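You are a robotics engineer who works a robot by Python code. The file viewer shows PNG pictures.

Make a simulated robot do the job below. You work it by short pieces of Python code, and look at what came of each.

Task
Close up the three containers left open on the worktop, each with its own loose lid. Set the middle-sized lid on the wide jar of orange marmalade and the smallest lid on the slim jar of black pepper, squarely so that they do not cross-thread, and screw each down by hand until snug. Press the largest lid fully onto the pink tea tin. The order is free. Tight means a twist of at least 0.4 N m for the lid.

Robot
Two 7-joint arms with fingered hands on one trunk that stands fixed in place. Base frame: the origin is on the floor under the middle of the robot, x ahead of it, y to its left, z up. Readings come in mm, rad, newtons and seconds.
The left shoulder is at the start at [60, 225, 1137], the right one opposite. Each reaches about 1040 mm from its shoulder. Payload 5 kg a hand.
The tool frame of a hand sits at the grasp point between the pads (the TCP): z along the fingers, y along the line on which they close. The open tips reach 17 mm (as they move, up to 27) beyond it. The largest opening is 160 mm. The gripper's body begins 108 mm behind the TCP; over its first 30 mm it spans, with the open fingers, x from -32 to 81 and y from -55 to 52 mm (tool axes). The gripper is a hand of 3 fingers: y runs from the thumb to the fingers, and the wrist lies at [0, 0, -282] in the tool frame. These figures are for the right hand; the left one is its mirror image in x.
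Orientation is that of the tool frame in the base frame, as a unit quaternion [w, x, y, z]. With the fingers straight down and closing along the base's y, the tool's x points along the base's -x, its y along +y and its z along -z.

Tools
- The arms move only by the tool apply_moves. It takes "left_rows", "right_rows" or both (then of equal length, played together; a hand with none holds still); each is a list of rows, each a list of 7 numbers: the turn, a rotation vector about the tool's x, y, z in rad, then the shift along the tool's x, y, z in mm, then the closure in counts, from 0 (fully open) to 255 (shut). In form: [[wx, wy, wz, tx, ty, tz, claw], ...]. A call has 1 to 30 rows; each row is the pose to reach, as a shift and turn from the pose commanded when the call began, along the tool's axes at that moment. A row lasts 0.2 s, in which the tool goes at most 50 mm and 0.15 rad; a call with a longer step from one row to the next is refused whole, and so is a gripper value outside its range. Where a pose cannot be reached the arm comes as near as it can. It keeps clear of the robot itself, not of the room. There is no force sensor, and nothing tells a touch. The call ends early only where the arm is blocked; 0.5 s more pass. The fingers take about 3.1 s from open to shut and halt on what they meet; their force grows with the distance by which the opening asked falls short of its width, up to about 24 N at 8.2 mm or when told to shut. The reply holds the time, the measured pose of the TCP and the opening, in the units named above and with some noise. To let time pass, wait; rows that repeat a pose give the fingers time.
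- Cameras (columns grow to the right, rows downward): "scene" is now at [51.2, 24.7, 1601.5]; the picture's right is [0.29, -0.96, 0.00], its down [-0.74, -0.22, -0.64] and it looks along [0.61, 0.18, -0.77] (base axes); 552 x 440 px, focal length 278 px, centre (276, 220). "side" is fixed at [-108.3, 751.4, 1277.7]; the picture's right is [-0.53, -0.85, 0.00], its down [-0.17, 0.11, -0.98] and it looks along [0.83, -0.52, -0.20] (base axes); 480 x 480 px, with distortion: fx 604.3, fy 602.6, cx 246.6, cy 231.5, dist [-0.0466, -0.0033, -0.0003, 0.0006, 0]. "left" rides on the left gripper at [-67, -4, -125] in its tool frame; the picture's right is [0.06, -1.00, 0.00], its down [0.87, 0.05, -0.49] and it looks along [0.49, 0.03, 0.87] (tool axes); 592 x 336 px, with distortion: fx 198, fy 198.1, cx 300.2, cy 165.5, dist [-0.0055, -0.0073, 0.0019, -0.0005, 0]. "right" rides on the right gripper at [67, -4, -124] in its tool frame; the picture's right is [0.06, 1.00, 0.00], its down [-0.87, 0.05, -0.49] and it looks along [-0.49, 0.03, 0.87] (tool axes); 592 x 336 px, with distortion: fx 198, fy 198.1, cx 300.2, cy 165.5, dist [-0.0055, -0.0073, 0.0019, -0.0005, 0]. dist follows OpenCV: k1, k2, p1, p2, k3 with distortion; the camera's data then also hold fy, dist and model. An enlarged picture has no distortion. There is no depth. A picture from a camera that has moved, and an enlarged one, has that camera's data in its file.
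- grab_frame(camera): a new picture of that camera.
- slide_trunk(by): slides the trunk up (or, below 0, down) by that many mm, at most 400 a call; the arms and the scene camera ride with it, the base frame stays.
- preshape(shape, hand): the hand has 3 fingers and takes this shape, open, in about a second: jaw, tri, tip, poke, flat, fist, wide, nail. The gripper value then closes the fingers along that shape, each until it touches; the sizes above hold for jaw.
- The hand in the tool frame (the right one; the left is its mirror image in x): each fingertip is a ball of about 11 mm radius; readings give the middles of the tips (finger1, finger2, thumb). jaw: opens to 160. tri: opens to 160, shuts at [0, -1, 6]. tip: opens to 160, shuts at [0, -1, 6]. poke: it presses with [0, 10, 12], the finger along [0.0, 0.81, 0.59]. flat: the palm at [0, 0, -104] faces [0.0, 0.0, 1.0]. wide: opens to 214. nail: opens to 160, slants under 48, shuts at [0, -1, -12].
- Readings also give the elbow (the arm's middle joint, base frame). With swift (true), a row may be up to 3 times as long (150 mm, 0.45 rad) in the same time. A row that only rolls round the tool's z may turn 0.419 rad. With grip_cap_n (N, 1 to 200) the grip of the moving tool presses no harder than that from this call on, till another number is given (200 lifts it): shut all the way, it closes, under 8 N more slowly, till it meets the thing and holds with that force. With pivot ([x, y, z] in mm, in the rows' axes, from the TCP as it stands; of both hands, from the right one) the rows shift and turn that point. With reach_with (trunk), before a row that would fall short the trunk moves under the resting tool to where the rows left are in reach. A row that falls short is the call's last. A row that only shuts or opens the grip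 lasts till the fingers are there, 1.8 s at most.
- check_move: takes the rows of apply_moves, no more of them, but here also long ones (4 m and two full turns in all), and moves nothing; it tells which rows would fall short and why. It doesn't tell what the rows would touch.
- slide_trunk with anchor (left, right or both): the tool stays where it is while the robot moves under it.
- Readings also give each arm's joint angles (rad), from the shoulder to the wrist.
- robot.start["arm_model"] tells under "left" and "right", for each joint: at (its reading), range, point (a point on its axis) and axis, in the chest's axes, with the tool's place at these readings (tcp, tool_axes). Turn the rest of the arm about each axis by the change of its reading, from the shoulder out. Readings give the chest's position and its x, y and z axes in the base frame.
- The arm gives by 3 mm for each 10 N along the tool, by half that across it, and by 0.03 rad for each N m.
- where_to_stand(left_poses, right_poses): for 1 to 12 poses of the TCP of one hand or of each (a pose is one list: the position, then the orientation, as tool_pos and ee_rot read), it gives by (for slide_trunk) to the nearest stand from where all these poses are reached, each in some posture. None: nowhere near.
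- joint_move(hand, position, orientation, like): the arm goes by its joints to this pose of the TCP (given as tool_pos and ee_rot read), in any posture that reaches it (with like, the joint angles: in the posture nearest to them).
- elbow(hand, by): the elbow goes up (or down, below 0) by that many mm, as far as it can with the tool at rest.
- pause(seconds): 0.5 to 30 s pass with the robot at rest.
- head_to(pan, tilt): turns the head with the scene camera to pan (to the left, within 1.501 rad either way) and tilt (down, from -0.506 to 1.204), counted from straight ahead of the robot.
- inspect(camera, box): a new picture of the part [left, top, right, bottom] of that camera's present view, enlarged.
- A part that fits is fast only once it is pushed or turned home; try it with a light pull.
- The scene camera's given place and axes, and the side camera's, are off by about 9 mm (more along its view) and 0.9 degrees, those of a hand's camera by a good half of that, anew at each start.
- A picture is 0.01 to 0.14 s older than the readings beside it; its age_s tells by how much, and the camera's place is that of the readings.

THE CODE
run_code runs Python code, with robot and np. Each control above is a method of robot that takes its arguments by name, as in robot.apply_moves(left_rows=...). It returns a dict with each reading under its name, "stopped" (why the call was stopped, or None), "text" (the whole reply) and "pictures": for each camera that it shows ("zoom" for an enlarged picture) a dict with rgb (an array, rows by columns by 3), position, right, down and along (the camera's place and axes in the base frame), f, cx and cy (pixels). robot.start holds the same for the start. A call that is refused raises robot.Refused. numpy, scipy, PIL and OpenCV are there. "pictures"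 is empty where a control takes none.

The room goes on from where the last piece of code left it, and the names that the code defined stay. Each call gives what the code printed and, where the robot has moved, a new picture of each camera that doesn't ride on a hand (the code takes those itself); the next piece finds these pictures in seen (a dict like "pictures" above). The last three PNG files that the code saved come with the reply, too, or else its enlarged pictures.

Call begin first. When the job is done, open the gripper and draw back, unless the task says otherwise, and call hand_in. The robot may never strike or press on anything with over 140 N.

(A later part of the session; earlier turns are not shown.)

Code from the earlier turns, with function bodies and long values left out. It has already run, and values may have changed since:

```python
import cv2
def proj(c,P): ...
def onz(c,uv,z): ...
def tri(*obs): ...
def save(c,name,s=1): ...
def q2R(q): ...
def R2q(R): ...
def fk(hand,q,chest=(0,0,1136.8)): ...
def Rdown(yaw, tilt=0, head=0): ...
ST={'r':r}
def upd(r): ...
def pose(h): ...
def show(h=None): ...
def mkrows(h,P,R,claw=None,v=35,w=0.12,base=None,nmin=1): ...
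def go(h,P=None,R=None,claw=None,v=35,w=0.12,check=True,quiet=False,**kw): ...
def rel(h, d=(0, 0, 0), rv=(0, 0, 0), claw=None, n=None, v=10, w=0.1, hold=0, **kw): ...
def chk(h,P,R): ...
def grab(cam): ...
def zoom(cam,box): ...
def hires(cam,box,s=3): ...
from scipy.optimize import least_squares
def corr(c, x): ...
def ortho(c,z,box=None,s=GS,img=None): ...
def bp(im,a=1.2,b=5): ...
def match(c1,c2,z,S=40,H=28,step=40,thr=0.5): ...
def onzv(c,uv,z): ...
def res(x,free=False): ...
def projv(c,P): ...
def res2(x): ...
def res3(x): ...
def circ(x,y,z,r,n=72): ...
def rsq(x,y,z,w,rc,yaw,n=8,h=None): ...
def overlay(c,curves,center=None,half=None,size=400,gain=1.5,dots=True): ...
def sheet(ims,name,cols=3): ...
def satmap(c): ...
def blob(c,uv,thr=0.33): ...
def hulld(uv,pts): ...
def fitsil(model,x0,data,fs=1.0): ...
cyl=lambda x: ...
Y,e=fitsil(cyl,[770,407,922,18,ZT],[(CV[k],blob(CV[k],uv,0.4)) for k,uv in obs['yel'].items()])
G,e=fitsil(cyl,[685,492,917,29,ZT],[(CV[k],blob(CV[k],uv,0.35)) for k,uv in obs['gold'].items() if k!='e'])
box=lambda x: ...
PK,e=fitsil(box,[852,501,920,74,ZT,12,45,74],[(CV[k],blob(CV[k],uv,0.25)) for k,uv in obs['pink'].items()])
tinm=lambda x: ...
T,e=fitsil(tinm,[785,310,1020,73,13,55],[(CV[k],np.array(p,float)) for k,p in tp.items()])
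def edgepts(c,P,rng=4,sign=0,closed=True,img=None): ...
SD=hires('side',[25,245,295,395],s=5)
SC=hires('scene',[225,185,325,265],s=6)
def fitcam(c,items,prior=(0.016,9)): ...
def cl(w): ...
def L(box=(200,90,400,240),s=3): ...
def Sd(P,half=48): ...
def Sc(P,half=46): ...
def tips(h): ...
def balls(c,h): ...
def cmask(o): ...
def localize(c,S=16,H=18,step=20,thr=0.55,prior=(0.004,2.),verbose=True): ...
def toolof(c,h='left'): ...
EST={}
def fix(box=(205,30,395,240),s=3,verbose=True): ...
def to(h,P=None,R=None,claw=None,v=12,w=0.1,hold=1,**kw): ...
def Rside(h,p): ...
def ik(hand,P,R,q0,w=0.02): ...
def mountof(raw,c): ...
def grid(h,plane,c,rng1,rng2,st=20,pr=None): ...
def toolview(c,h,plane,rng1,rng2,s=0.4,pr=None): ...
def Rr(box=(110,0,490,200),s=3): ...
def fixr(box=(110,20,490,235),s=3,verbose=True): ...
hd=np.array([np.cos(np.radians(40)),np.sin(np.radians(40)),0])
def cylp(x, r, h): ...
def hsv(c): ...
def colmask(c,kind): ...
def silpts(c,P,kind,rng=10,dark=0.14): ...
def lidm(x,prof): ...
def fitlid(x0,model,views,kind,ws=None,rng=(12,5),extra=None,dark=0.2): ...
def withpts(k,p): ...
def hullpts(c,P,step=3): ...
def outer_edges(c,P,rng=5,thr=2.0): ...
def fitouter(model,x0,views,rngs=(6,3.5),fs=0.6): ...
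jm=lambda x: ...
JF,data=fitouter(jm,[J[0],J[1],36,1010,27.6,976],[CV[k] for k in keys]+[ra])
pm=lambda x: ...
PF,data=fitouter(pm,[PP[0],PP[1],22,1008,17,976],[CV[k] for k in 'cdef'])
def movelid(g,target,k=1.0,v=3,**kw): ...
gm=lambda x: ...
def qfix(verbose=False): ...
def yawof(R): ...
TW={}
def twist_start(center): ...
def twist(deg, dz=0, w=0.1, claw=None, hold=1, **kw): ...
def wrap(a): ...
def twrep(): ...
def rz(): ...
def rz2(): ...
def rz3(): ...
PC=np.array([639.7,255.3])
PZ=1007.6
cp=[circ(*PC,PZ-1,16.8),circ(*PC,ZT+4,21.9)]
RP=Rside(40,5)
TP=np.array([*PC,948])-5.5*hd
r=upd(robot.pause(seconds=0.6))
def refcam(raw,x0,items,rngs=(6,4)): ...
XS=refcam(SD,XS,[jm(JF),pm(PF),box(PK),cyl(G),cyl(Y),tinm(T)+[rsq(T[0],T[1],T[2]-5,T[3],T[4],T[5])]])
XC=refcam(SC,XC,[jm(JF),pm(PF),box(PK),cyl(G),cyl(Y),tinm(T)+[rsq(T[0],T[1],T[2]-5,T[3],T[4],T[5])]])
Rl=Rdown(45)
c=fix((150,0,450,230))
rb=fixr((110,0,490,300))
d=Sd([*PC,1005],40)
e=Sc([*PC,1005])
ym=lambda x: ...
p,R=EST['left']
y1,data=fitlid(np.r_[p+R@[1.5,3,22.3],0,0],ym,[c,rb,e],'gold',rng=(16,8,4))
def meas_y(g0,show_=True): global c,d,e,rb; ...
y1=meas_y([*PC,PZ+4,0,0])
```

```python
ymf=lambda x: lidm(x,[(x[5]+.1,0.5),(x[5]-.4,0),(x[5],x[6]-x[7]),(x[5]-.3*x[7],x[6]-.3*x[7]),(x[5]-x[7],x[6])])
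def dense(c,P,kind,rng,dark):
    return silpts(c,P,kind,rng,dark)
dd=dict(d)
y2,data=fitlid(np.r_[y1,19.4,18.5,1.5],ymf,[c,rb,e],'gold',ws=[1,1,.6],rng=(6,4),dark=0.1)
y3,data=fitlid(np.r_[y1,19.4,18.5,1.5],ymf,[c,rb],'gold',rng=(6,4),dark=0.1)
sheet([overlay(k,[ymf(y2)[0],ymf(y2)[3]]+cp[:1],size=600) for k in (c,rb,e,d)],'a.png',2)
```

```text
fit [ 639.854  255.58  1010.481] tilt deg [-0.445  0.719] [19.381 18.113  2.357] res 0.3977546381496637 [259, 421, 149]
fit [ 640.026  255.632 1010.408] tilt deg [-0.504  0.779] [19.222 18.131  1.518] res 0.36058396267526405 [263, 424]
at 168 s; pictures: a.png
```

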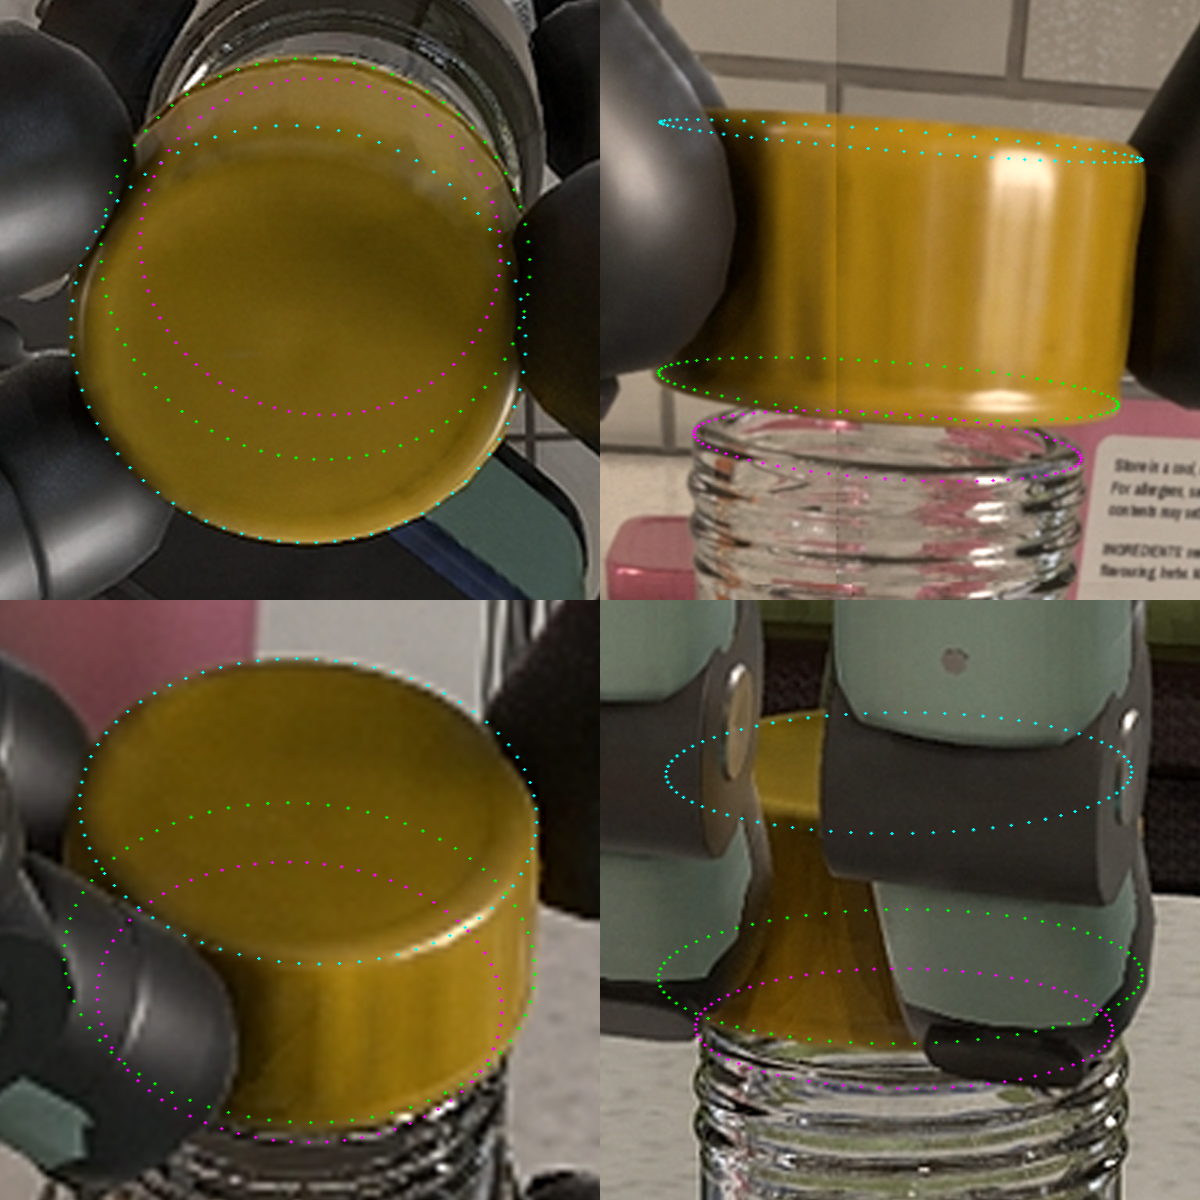

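```python
ym=lambda x: ymf(np.r_[x[:5],19.3,18.15,1.9])
movelid(y2,[PC[0]-0.1,PC[1]-0.1,y2[2]],0.6)
c=qfix(True); p0=EST['left'][0].copy(); print(p0); dz=0
for i in range(9):
    rel('left',[0,0,-2],hold=1); dz-=2; c=qfix(); p,R=EST['left']; lag=p[2]-p0[2]-dz
    print(dz,p,R[:,2],'lag',round(lag,2),ST['r']['left_opening'])
    if lag>1.4: break
y1=meas_y([*PC,EST['left'][0][2]-19.4,0,0])
```

```text
loc n 184 res 0.03 dpos [ 0.067 -3.169  0.054] drot mrad [ 1.08  -1.798 -0.094]
[ 642.276  251.96  1030.603]
-2 [ 642.376  252.076 1028.198] [ 0.005  0.074 -0.997] lag -0.41 29.5
-4 [ 642.594  252.297 1025.842] [ 0.005  0.074 -0.997] lag -0.76 29.5
-6 [ 642.255  252.256 1023.894] [ 0.006  0.074 -0.997] lag -0.71 29.5
-8 [ 642.468  252.515 1022.482] [ 0.006  0.074 -0.997] lag -0.12 29.5
-10 [ 642.43   252.627 1020.423] [ 0.006  0.074 -0.997] lag -0.18 29.5
-12 [ 642.533  252.937 1018.051] [ 0.005  0.074 -0.997] lag -0.55 29.5
-14 [ 642.559  253.084 1016.743] [ 0.006  0.074 -0.997] lag 0.14 29.5
-16 [ 642.611  252.983 1015.054] [ 0.007  0.074 -0.997] lag 0.45 29.5
-18 [ 642.652  252.85  1014.654] [ 0.008  0.073 -0.997] lag 2.05 30.0
loc n 217 res 0.06 dpos [-0.664 -1.466 -0.451] drot mrad [ 2.11  -0.665 -0.348]
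  true tool [ 642.617  252.97  1014.753] z [ 0.008  0.073 -0.997] yaw 44.76 read [ 642.1  254.3 1016.2]
fit [639.979 255.083 995.701] tilt deg [-0.125  1.058] [] res 0.5855951712766228 [259, 414, 146]
at 174 s; pictures: scene, side, a.png
```

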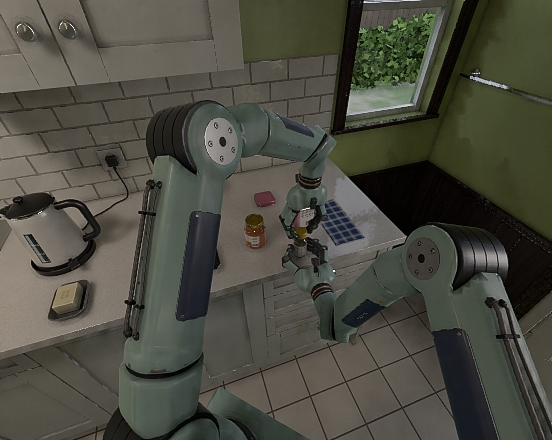

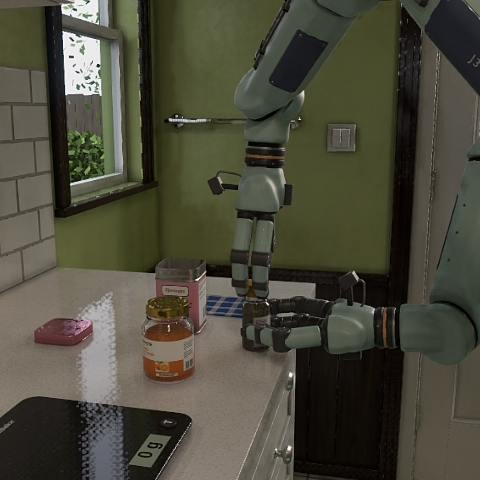

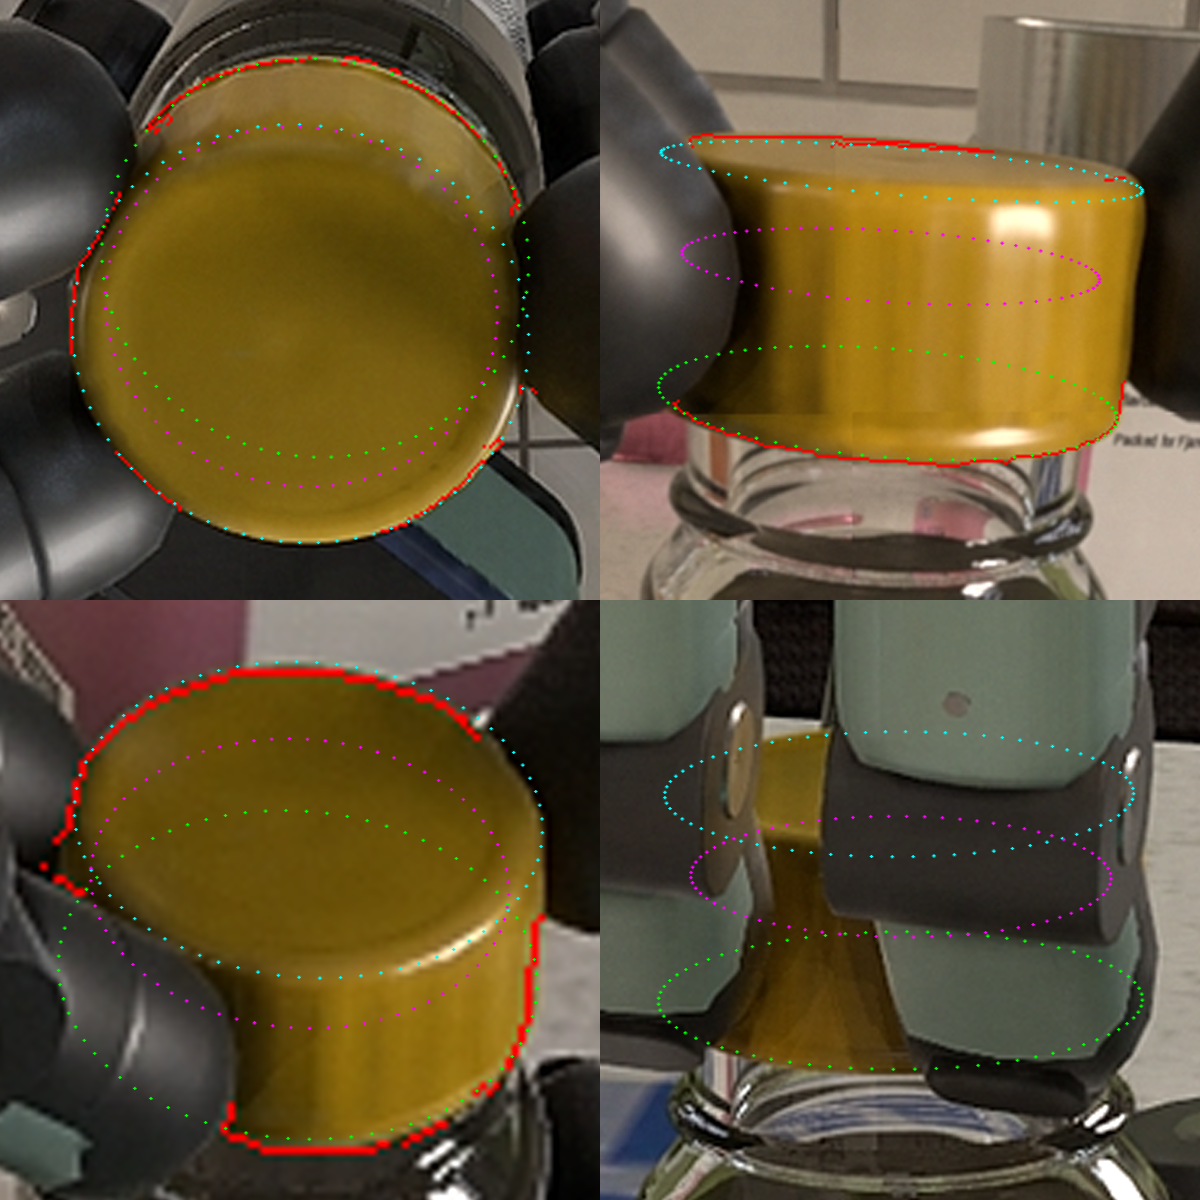

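```python
twist_start([639.8,255.2]); TW['p'][2]-=1.8; ims=[]
def rzp(): return zoom('right',[190,30,410,250])['rgb'][:,130:460]
for i in range(9):
    twist(25,0 if i<3 else -0.27); c=twrep(); ims.append(rzp())
    if wrap(yawof(EST['left'][1])-yawof(TW['R']))>0.75: break
sheet(ims,'a.png',5)
```

```text
tot 25 yaw 19.8 lag deg 0.04 read lag 0.03 z 1014.18 dp [-0.736 -0.6    1.227] open 30.1 35.2 q7 1.909 tips [-15.   13.9  -0.8]
tot 50 yaw -5.19 lag deg 0.04 read lag -0.08 z 1013.71 dp [-0.375 -0.771  0.758] open 30.1 35.4 q7 1.503 tips [-15.   13.9   0.1]
tot 75 yaw -30.24 lag deg -0.0 read lag -0.1 z 1013.48 dp [-1.381  0.183  0.523] open 30.1 35.4 q7 1.087 tips [-15.   13.9   0.2]
tot 100 yaw -55.31 lag deg -0.07 read lag -0.12 z 1013.03 dp [-0.97   0.157  0.347] open 29.9 35.4 q7 0.641 tips [-15.   13.9   0.2]
tot 125 yaw -80.36 lag deg -0.12 read lag -0.2 z 1012.6 dp [-0.789  0.701  0.187] open 29.9 35.4 q7 0.182 tips [-15.   13.9   0.2]
tot 150 yaw -105.26 lag deg -0.02 read lag -0.05 z 1012.75 dp [-0.869  0.011  0.612] open 29.9 35.4 q7 -0.264 tips [-15.   13.9   0.2]
tot 175 yaw -130.18 lag deg 0.06 read lag 0.01 z 1012.53 dp [-0.929  0.528  0.654] open 29.9 35.4 q7 -0.724 tips [-15.   13.9   0. ]
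tot 200 yaw -155.22 lag deg 0.01 read lag -0.06 z 1012.11 dp [-0.572  0.499  0.506] open 29.9 35.4 q7 -1.175 tips [-15.   13.9   0. ]
tot 225 yaw -180.15 lag deg 0.08 read lag 0.08 z 1011.83 dp [-0.298  0.75   0.496] open 30.2 35.4 q7 -1.611 tips [-15.   13.9   0. ]
at 186 s; pictures: scene, side, a.png
```

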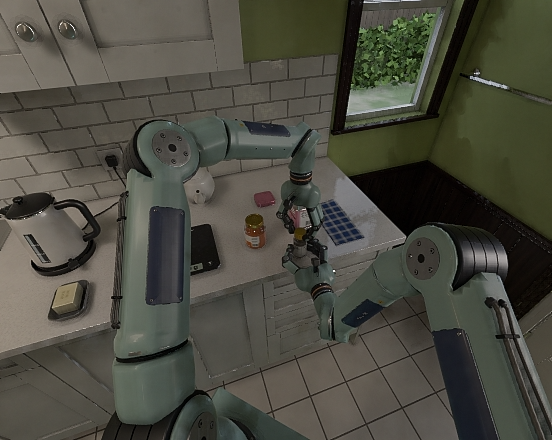

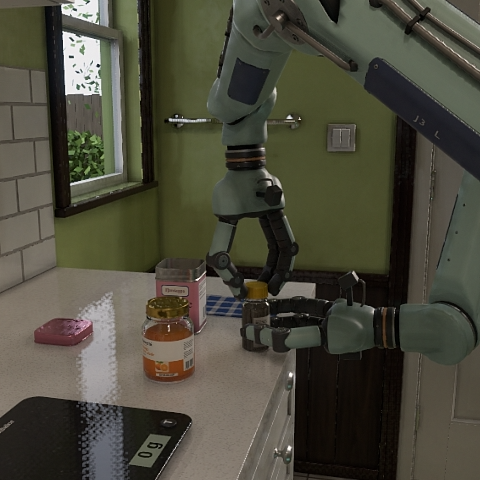

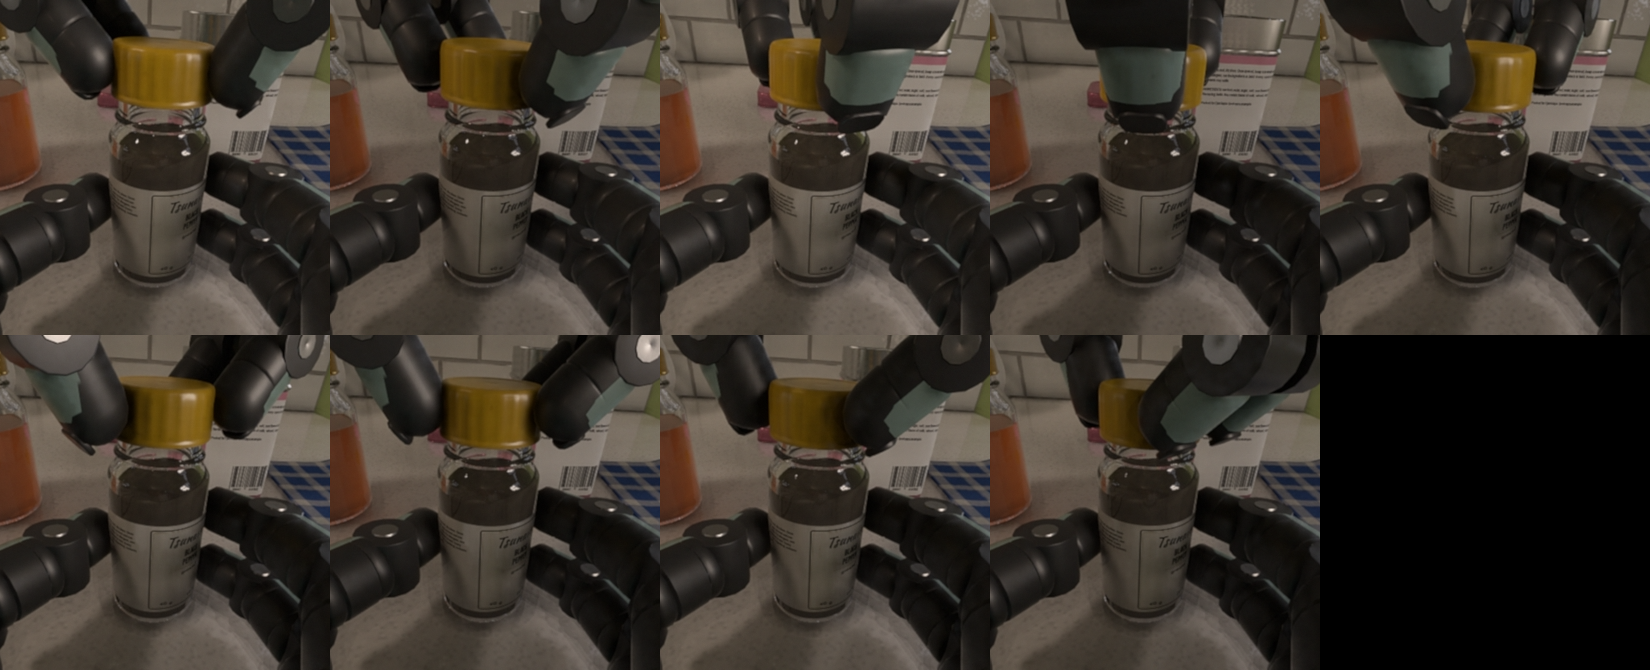

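```python
twist(0,0.6); r=twist(0,0,claw=cl(54),hold=3); twrep()
twist(-120,4,w=0.14); twist(-120,0,w=0.14); twrep()
Rl=Rdown(65)
to('left',np.array([639.8,255.2,1009.5])-Rl@[0,3.0,0],Rl,v=3,w=0.03)
y1=meas_y([*PC,993,0,0],False)
to('left',np.array([y1[0],y1[1],1009.5])-Rl@[0,3.0,0],Rl)
r=rel('left',claw=255,hold=3,grip_cap_n=7); r=rel('left',claw=255,hold=4,grip_cap_n=200); r=upd(robot.pause(seconds=0.5)); print(r['left_opening'],r['left_fingertips'])
y1=meas_y(y1)
```

```text
tot 225 yaw -180.2 lag deg 0.04 read lag 0.08 z 1010.71 dp [-0.036  1.191 -1.227] open 54.9 35.5 q7 -1.607 tips [-14.7  14.8   0.4]
tot -15 yaw 59.87 lag deg 0.11 read lag 0.05 z 1015.06 dp [ 0.36 -0.29 -0.87] open 54.9 35.5 q7 2.499 tips [-14.7  14.8   0.4]
loc n 220 res 0.05 dpos [ 0.318 -2.197 -0.356] drot mrad [0.057 0.402 0.218]
  true tool [ 642.243  255.28  1009.486] z [ 0.007  0.002 -1.   ] yaw 64.95 read [ 641.5  255.1 1010.3]
fit [639.196 255.08  993.036] tilt deg [-0.135  0.165] [] res 0.473907085838448 [262, 583, 212]
30.1 [[-14.9, 26.7, 5.6], [15.6, 26.6, 6.0], [0.0, -23.6, 3.3]]
loc n 218 res 0.06 dpos [ 0.606 -1.115 -0.404] drot mrad [ 0.596 -0.657 -0.155]
  true tool [ 641.902  253.58  1009.118] z [-0.001 -0.002 -1.   ] yaw 64.93 read [ 640.9  254.6 1007.8]
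fit [638.724 255.622 993.317] tilt deg [-0.279 -0.282] [] res 0.49222913167380966 [301, 321, 103]
at 201 s; pictures: scene, side, a.png
```

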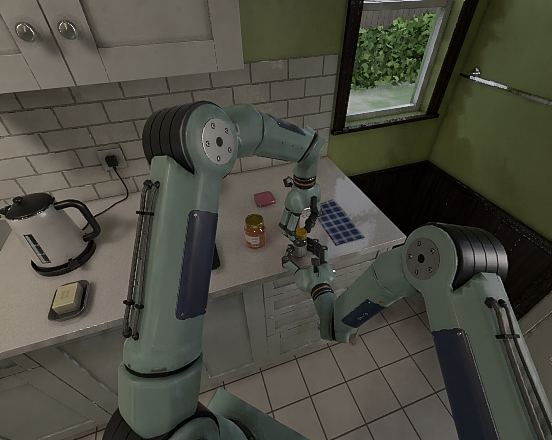

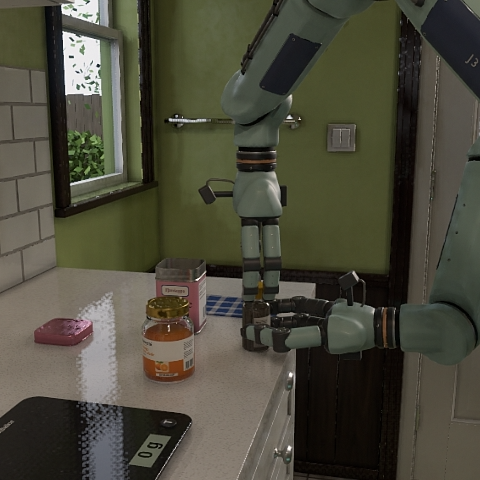

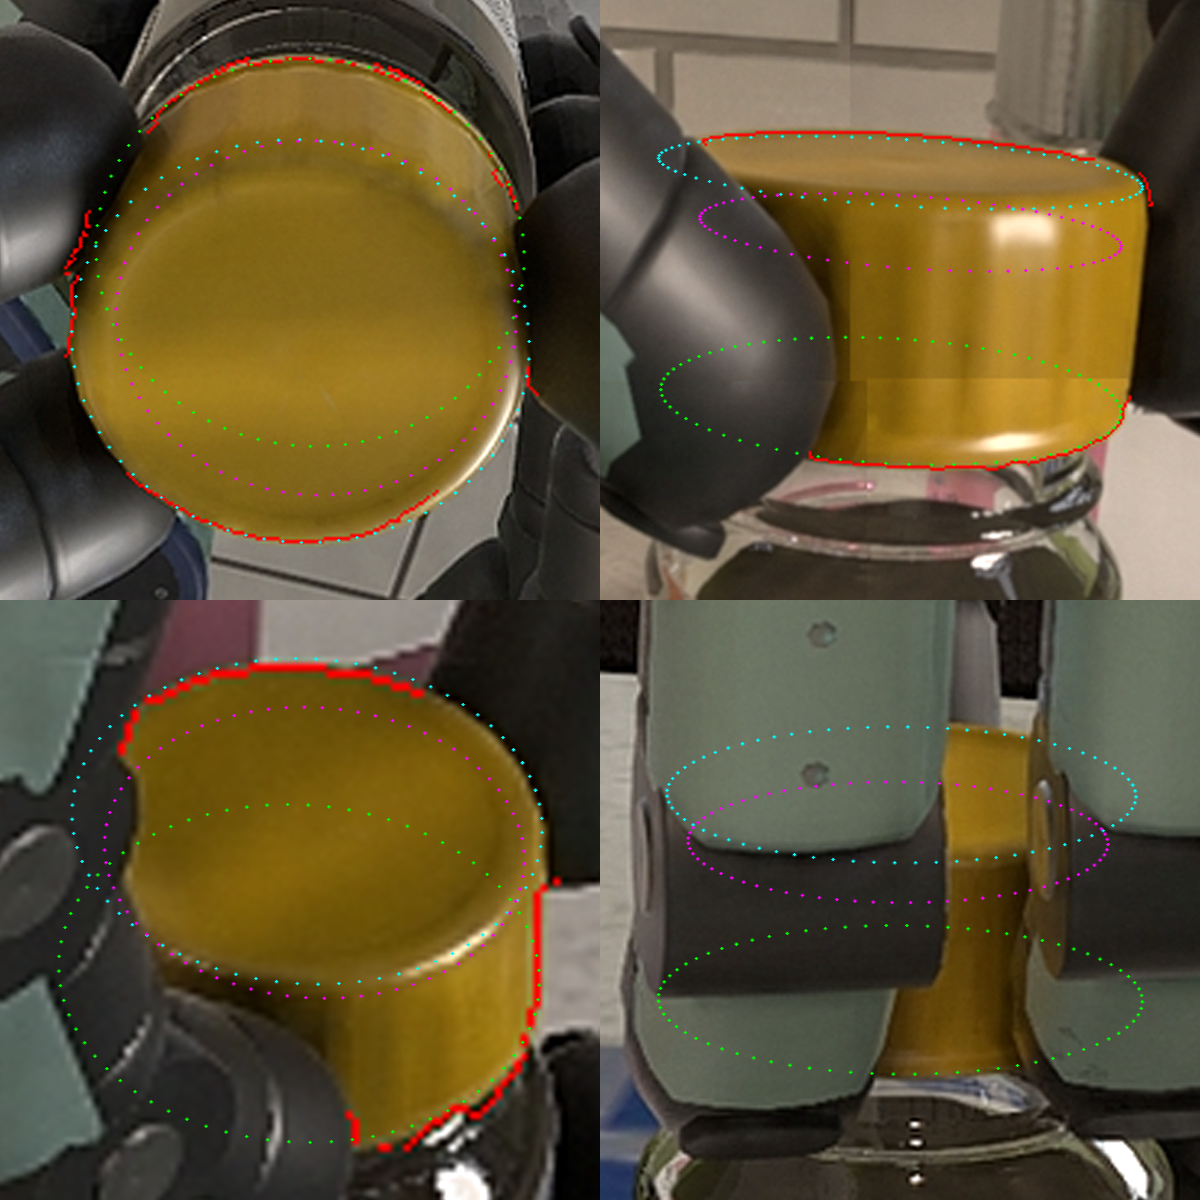

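```python
def lab(): return zoom('right',[240,130,360,235])
def g8(z): return np.asarray(z['rgb']).astype(np.float32).mean(2)
lab0=lab(); save(lab0,'b.png')
def labshift(z):
    a,b=g8(lab0),g8(z); t=a[70:150,270:370]; m=cv2.matchTemplate(b[40:190,120:420],t,cv2.TM_CCOEFF_NORMED); i,j=np.unravel_index(m.argmax(),m.shape); return j+120-270,i+40-70,round(float(m.max()),2)
twist_start([639.0,255.3]); ims=[]; LOG=[]
def step(deg,dz=0,**kw):
    twist(deg,dz,w=0.05,**kw); c=twrep(); z=lab(); print('    label shift',labshift(z)); ims.append(rzp()); lag=wrap(yawof(EST['left'][1])-yawof(TW['R'])); LOG.append((TW['tot'],lag,labshift(z),z)); return lag
for i in range(9):
    lag=step(7,-0.08)
    if lag>0.9 or abs(LOG[-1][2][0])>22: break
sheet(ims,'a.png',5)
```

```text
tot 7 yaw 58.04 lag deg 0.11 read lag 0.12 z 1009.12 dp [ 0.4   -0.285  0.084] open 30.1 35.7 q7 2.435 tips [-14.9  15.6   0. ]
    label shift (np.int64(-1), np.int64(0), 0.99)
tot 14 yaw 51.14 lag deg 0.2 read lag 0.14 z 1009.34 dp [ 0.548 -0.655  0.38 ] open 30.1 35.7 q7 2.323 tips [-14.9  15.6   0. ]
    label shift (np.int64(0), np.int64(0), 0.98)
tot 21 yaw 44.09 lag deg 0.15 read lag 0.11 z 1009.08 dp [-0.346 -1.088  0.199] open 30.1 35.7 q7 2.224 tips [-14.9  15.6   0. ]
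    label shift (np.int64(-1), np.int64(1), 0.99)
tot 28 yaw 37.28 lag deg 0.34 read lag 0.41 z 1009.05 dp [ 0.097 -0.252  0.25 ] open 30.0 35.8 q7 2.108 tips [-14.9  15.6   0. ]
    label shift (np.int64(-3), np.int64(0), 0.96)
tot 35 yaw 30.6 lag deg 0.66 read lag 0.7 z 1008.96 dp [-0.151 -0.34   0.237] open 30.0 36.0 q7 2.0 tips [-14.9  15.6   0. ]
    label shift (np.int64(-6), np.int64(0), 0.93)
tot 42 yaw 23.54 lag deg 0.61 read lag 0.72 z 1008.96 dp [-0.204  0.008  0.317] open 30.0 36.0 q7 1.885 tips [-14.9  15.6   0. ]
    label shift (np.int64(-4), np.int64(-1), 0.88)
tot 49 yaw 16.69 lag deg 0.75 read lag 0.75 z 1008.77 dp [-0.204 -0.166  0.212] open 30.0 36.3 q7 1.772 tips [-14.9  15.6   0. ]
    label shift (np.int64(-5), np.int64(0), 0.87)
tot 56 yaw 10.02 lag deg 1.09 read lag 1.05 z 1008.84 dp [ 0.219 -0.269  0.361] open 30.0 36.8 q7 1.662 tips [-14.9  15.6   0. ]
    label shift (np.int64(-6), np.int64(-1), 0.86)
at 208 s; pictures: scene, side, b.png, a.png
```

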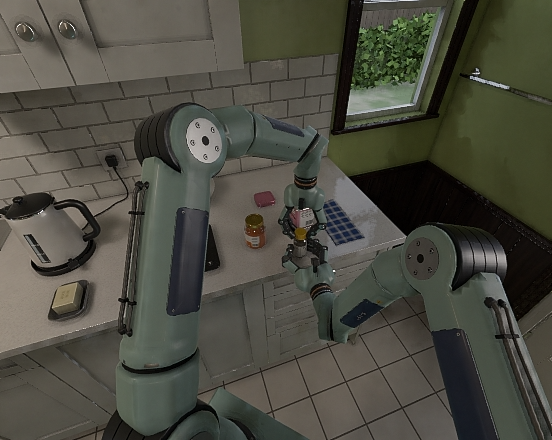

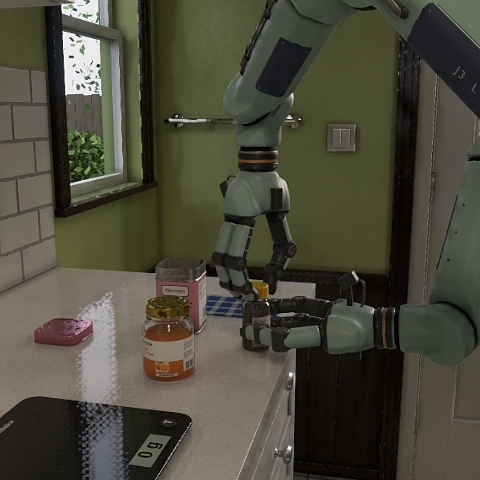

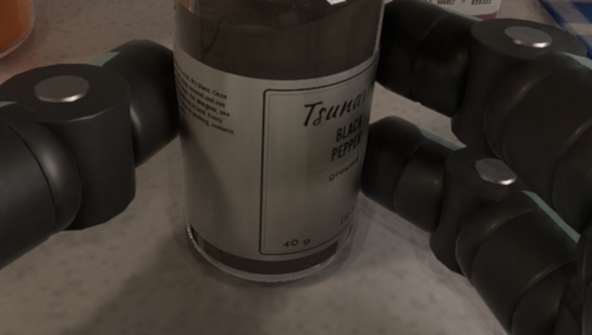

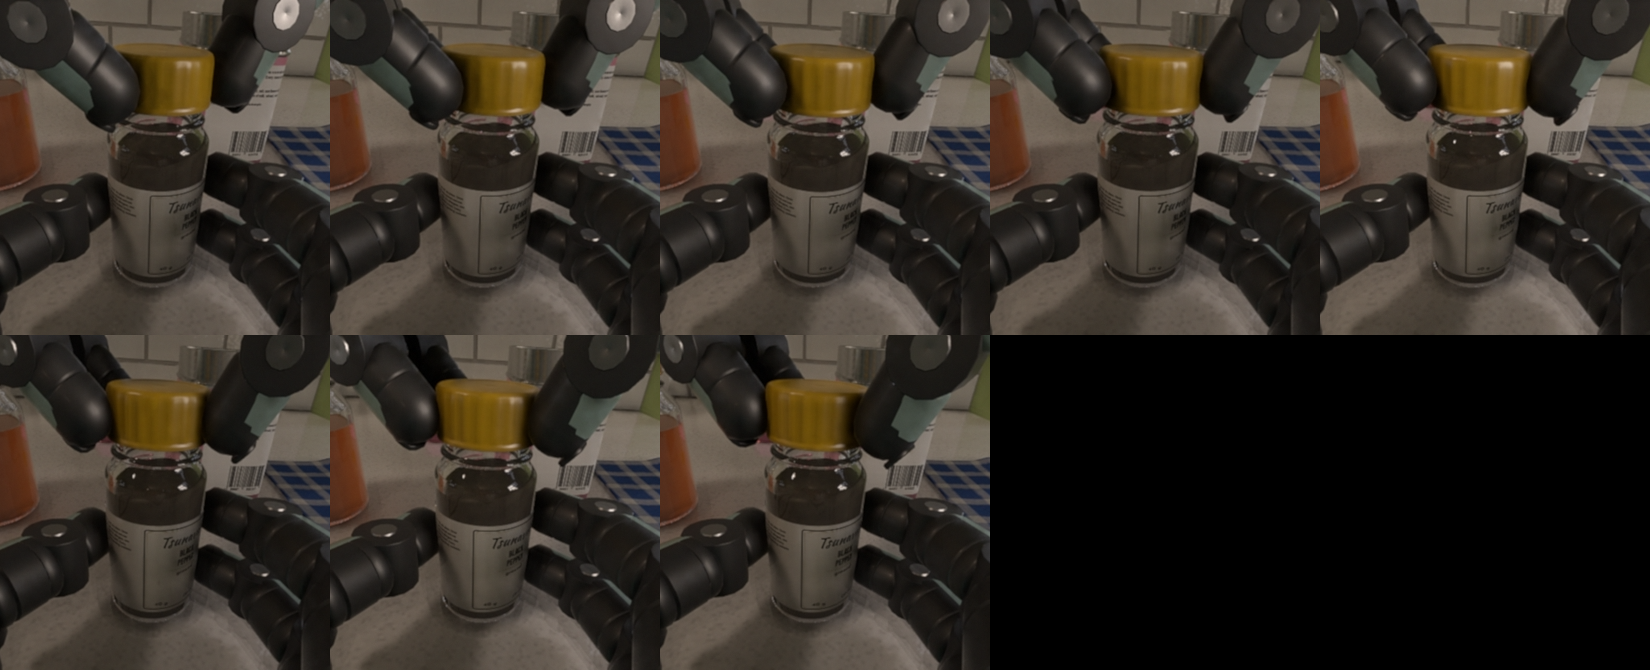

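```python
def hp(z):
    g=g8(z); return (cv2.GaussianBlur(g,(0,0),1)-cv2.GaussianBlur(g,(0,0),5))/(cv2.GaussianBlur(g,(0,0),5)+5)
def labshift(z):
    a,b=hp(lab0),hp(z); t=a[80:255,252:280]; m=cv2.matchTemplate(b[60:275,170:320],t,cv2.TM_CCOEFF_NORMED); i,j=np.unravel_index(m.argmax(),m.shape); return int(j+170-252),int(i+60-80),round(float(m.max()),2)
print([(l[0],round(l[1],2),labshift(l[3])) for l in LOG])
for i in range(2):
    lag=step(5,0)
sheet([lab0['rgb'][:,130:460]]+[l[3]['rgb'][:,130:460] for l in LOG[3:]],'a.png',4)
```

```text
[(7, np.float64(0.11), (-1, 0, 0.99)), (14, np.float64(0.2), (-1, 0, 0.95)), (21, np.float64(0.15), (-1, 1, 0.98)), (28, np.float64(0.34), (-3, -1, 0.96)), (35, np.float64(0.66), (-7, -1, 0.96)), (42, np.float64(0.61), (-12, -2, 0.91)), (49, np.float64(0.75), (-14, -1, 0.88)), (56, np.float64(1.09), (-17, -2, 0.89))]
tot 61 yaw 5.33 lag deg 1.4 read lag 1.22 z 1008.74 dp [-0.455 -0.138  0.263] open 30.0 36.4 q7 1.585 tips [-14.9  15.6   0. ]
    label shift (-16, -2, 0.87)
tot 66 yaw 0.23 lag deg 1.3 read lag 1.41 z 1008.64 dp [-0.067 -0.438  0.165] open 29.7 36.1 q7 1.503 tips [-14.9  15.3   0. ]
    label shift (-18, -3, 0.86)
at 210 s; pictures: scene, side, a.png
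```

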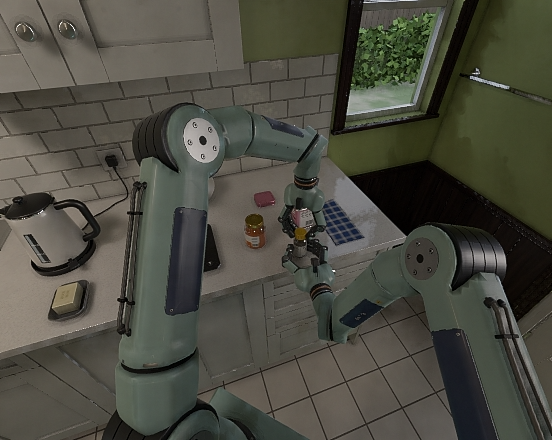

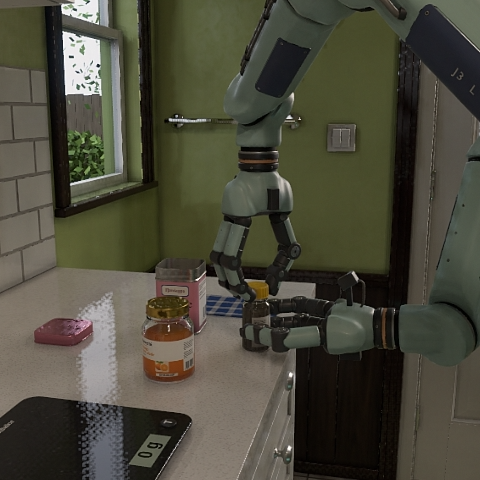

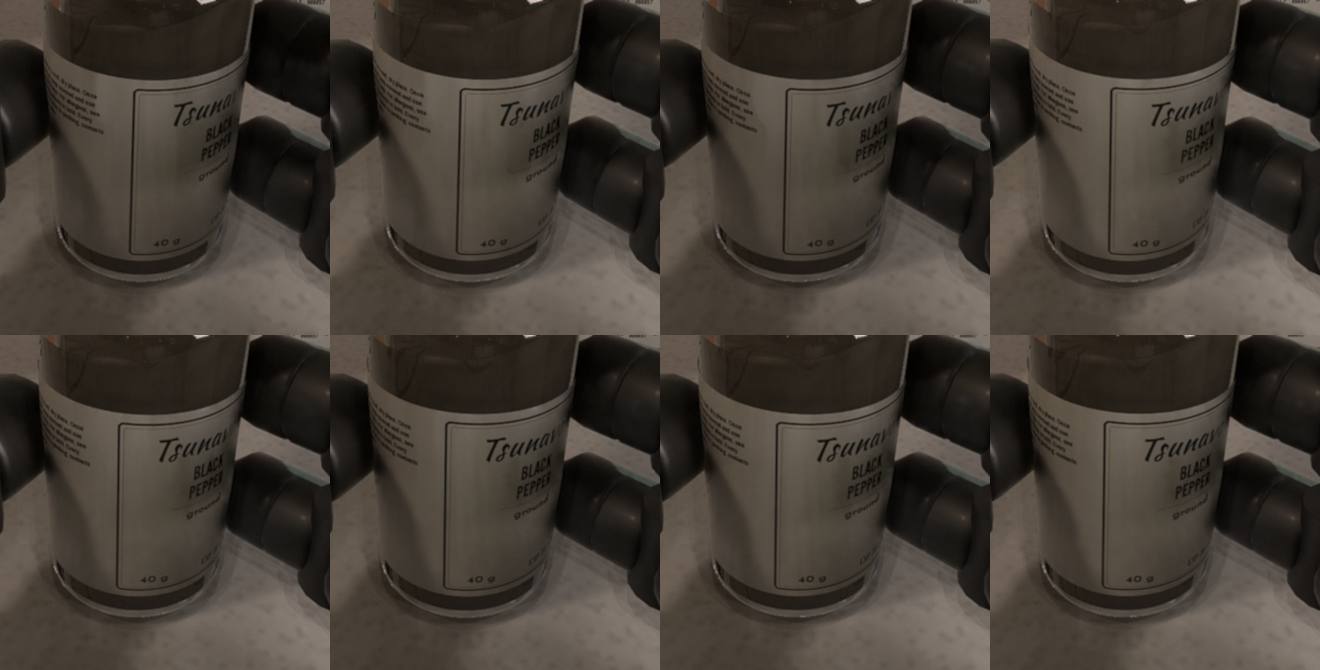

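```python
ims=[]
for i in range(7):
    lag=step(-2.5,0)
    if lag<0.3: break
for w in (33,40,54): rel('left',claw=cl(w),hold=1)
twrep()
rel('left',[0,0,55],v=10); print(labshift(lab()))
for w in (39,46,66): rel('right',claw=cl(w),hold=1)
print(labshift(lab()))
y1=meas_y([*PC,992.5,0,0])
```

```text
tot 63.5 yaw 2.3 lag deg 0.87 read lag 0.86 z 1008.69 dp [-0.219 -0.365  0.214] open 30.3 36.1 q7 1.536 tips [-14.9  15.3   0. ]
    label shift (-16, -2, 0.9)
tot 61.0 yaw 4.61 lag deg 0.68 read lag 0.77 z 1008.63 dp [-1.082 -0.696  0.153] open 30.3 36.1 q7 1.574 tips [-14.9  15.3   0.4]
    label shift (-13, 0, 0.89)
tot 58.5 yaw 6.96 lag deg 0.52 read lag 0.45 z 1008.63 dp [-0.745 -0.678  0.156] open 30.3 36.1 q7 1.614 tips [-14.9  15.3   0.4]
    label shift (-9, 0, 0.96)
tot 56.0 yaw 9.52 lag deg 0.58 read lag 0.58 z 1008.58 dp [-0.371 -0.656  0.105] open 30.3 36.1 q7 1.653 tips [-14.9  15.3   0.4]
    label shift (-5, 0, 0.96)
tot 53.5 yaw 11.75 lag deg 0.31 read lag 0.39 z 1008.65 dp [ 0.134 -1.292  0.171] open 30.3 36.1 q7 1.689 tips [-14.8  15.3   0.4]
    label shift (0, 1, 0.95)
tot 51.0 yaw 14.0 lag deg 0.07 read lag 0.07 z 1008.62 dp [-0.162 -1.397  0.145] open 30.3 36.0 q7 1.738 tips [-14.8  15.3   0.4]
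    label shift (5, 2, 0.9)
tot 51.0 yaw 13.85 lag deg -0.08 read lag -0.04 z 1008.23 dp [-0.207 -1.326 -0.246] open 54.3 36.4 q7 1.733 tips [-15.   15.2   0.2]
(8, 1, 0.8)
(7, 0, 0.85)
loc n 206 res 0.06 dpos [-0.809 -2.276  1.534] drot mrad [ 0.861 -1.336 -0.276]
  true tool [ 639.085  251.742 1063.188] z [-0.008  0.001 -1.   ] yaw 13.86 read [ 638.3  253.1 1064. ]
fit [639.988 254.143 992.486] tilt deg [-0.153  0.05 ] [] res 0.5588788076147893 [362, 577, 221]
at 221 s; pictures: scene, side, a.png
```

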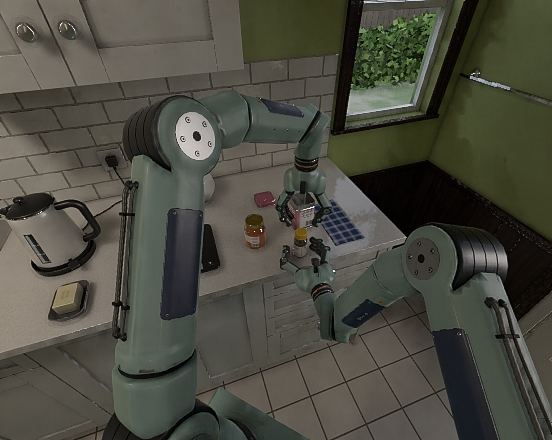

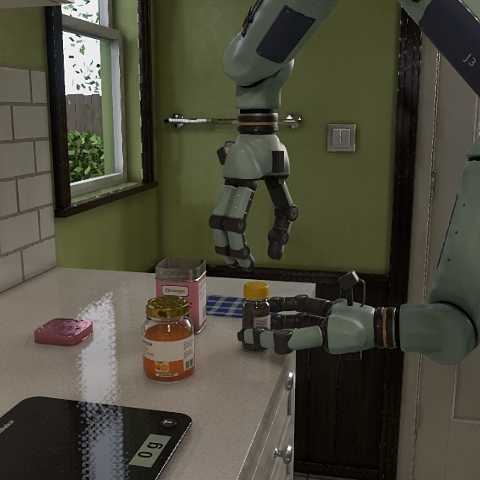

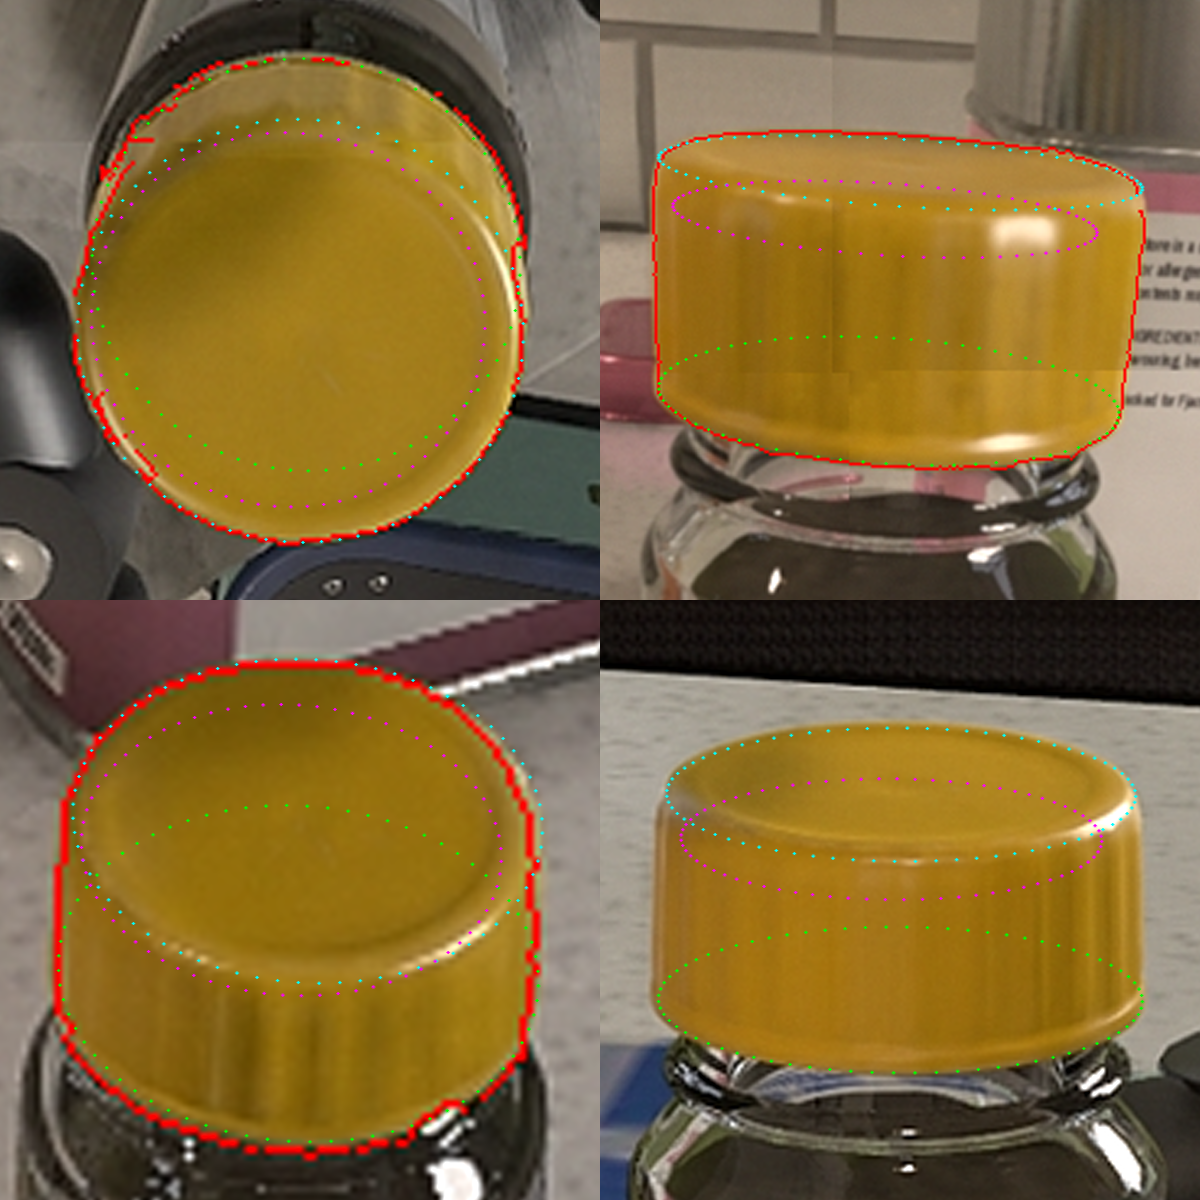

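```python
YEL=y1.copy()
rb=fixr(verbose=False)
to('right',TP-100*hd+[0,0,10],RP,v=12)
go('left',[660,400,1070],Rdown(45,10,45),claw=cl(100),v=20)
go('left',[690,470,1000],Rdown(45,20,45),v=15) if False else None
r=upd(robot.slide_trunk(by=55,anchor='both')); print(r['text'])
for t in (14,17,20,23):
    print(t); chk('left',[845,494.6,931],Rdown(44.8,t,44.8))
chk('left',[T[0],T[1],1055],Rdown(47.3)); chk('left',[735,495,927],Rdown(47.3))
```

```text
left at [ 660.   398.7 1071.3] err [ 0.  -1.3  1.3] ang [ 0.212 -0.092  0.034] open 97.4
time: 227.2
left_tool_pos: [658.8, 400.0, 1070.5]
left_ee_rot: [0.082, -0.38, 0.921, 0.033]
left_opening: 97.4
left_shape: jaw
left_fingertips: [[-15.5, 60.1, 5.6], [14.2, 59.8, 6.4], [-0.7, -62.1, 5.2]]
left_joint angles: [0.073, 0.536, -0.093, 1.517, -0.796, 1.105, 2.15]
left_elbow: [297.7, 352.3, 1485.2]
right_tool_pos: [558.4, 192.3, 957.0]
right_ee_rot: [-0.231, 0.692, 0.253, 0.636]
right_opening: 65.9
right_shape: jaw
right_fingertips: [[15.1, 43.1, 5.5], [-15.2, 43.3, 6.0], [0.1, -45.6, 5.0]]
right_joint angles: [-0.457, 1.3, 0.026, 2.173, 0.466, -1.939, 1.84]
right_elbow: [415.4, -86.0, 1317.1]
trunk travel left (down, up): [-580.0, 10.0]
chest position: [1.4, 0.6, 1188.9]
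chest axes: [[1.0, 0.0, -0.0002], [0.0, 1.0, -0.0001], [0.0002, 0.0001, 1.0]]
head pan, tilt: [0.45, 0.723]
14
left hand would fall short: row 5 (row 5: the arm is stretched; short by 14.0 mm and 0.0 rad; no clear posture reaches the last pose from here; it does with the tool turned by [0.0, -0.262, -0.052] rad about the base axes; with reach_with the robot looks for a place from which the rows are in reach)
left fingertips at the last pose, as now bent (base frame): [[815.0, 548.0, 929.0], [794.0, 528.0, 922.0], [890.0, 452.0, 927.0]]
17
every row is in reach
left fingertips at the last pose, as now bent (base frame): [[815.0, 549.0, 930.0], [794.0, 528.0, 922.0], [891.0, 452.0, 927.0]]
20
every row is in reach
left fingertips at the last pose, as now bent (base frame): [[815.0, 549.0, 931.0], [795.0, 529.0, 921.0], [891.0, 452.0, 927.0]]
23
every row is in reach
left fingertips at the last pose, as now bent (base frame): [[815.0, 549.0, 932.0], [795.0, 529.0, 920.0], [891.0, 452.0, 927.0]]
every row is in reach
left fingertips at the last pose, as now bent (base frame): [[753.0, 363.0, 1050.0], [733.0, 340.0, 1050.0], [833.0, 269.0, 1051.0]]
every row is in reach
left fingertips at the last pose, as now bent (base frame): [[702.0, 546.0, 922.0], [681.0, 524.0, 922.0], [781.0, 453.0, 923.0]]
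at 227 s; pictures: scene, side, 691_zoom.png, 692_zoom.png, 693_zoom.png
```

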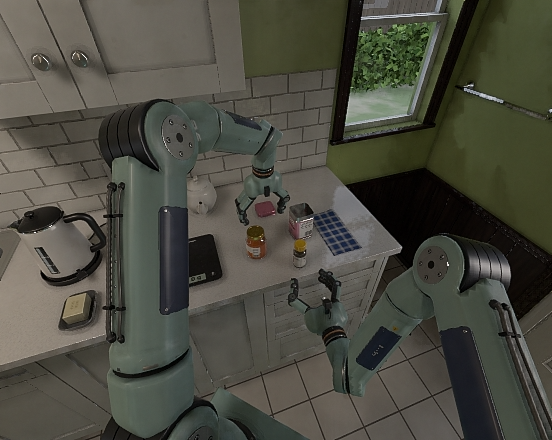

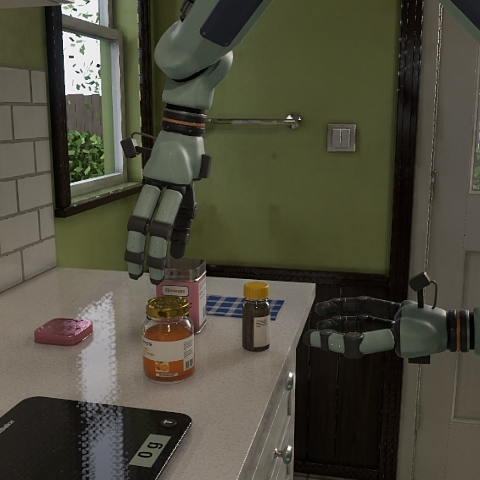

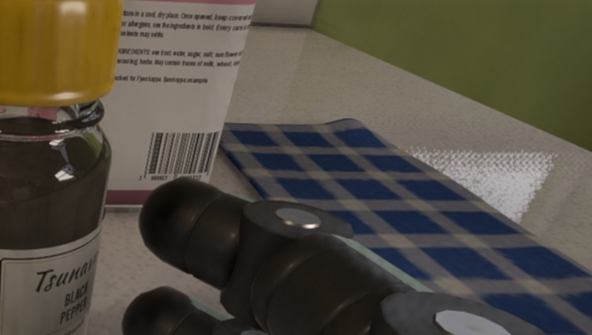

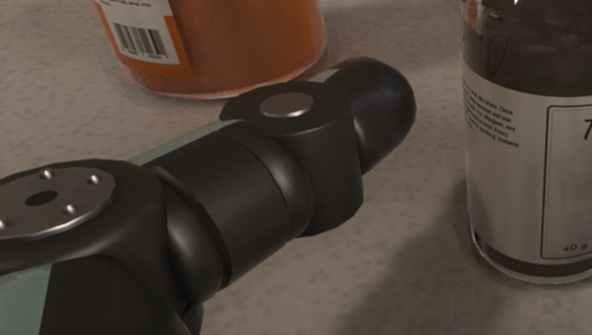

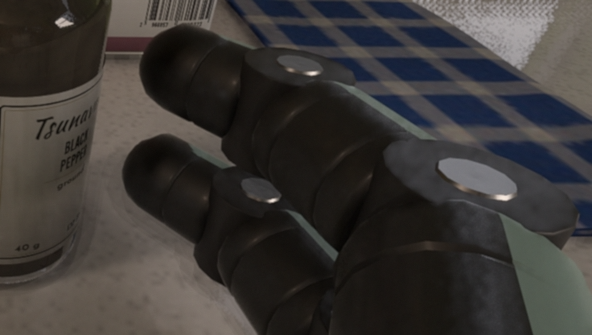

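```python
RK=Rdown(44.8,19,44.8); hk=np.array([np.cos(np.radians(44.8)),np.sin(np.radians(44.8)),0])
TK=np.array([PK[0],PK[1],0])-7*hk-RK@[0,1.0,0]
go('left',[745,470,1055],RK,claw=cl(94),v=20); go('left',[800,490,1000],RK,v=20); go('left',TK+[0,0,965],RK,v=15); show('left')
c=fix((150,10,450,230)); d=Sd([PK[0],PK[1],935],50)
sheet([overlay(c,box(PK),size=650,half=330),overlay(d,box(PK),size=650,half=240)],'a.png',2)
```

```text
left at [ 743.8  470.6 1055.7] err [-1.2  0.6  0.7] ang [ 0.067 -0.003 -0.281] open 92.4
left at [801.1 488.7 999.4] err [ 1.1 -1.3 -0.6] ang [-0.081  0.058 -0.256] open 92.2
left at [844.9 492.8 963.7] err [-0.218 -0.57  -1.3  ] ang [ 0.169 -0.005  0.327] open 92.2
left t 231.8 p [844.9 492.8 963.7] z [ 0.233  0.227 -0.945] y [-0.7    0.714 -0.001] open 92.2 q [ 0.213  1.187 -0.124  0.51  -0.78   1.281  1.841] elb [ 437.3  345.5 1264.2] stop None
loc n 157 res 0.07 dpos [ 2.038  1.22  -0.316] drot mrad [ 0.572 -1.645 -0.95 ]
  true tool [848.738 495.251 963.701] z [ 0.234  0.228 -0.945] yaw 44.5 read [844.9 492.8 963.7]
at 232 s; pictures: scene, side, a.png
```

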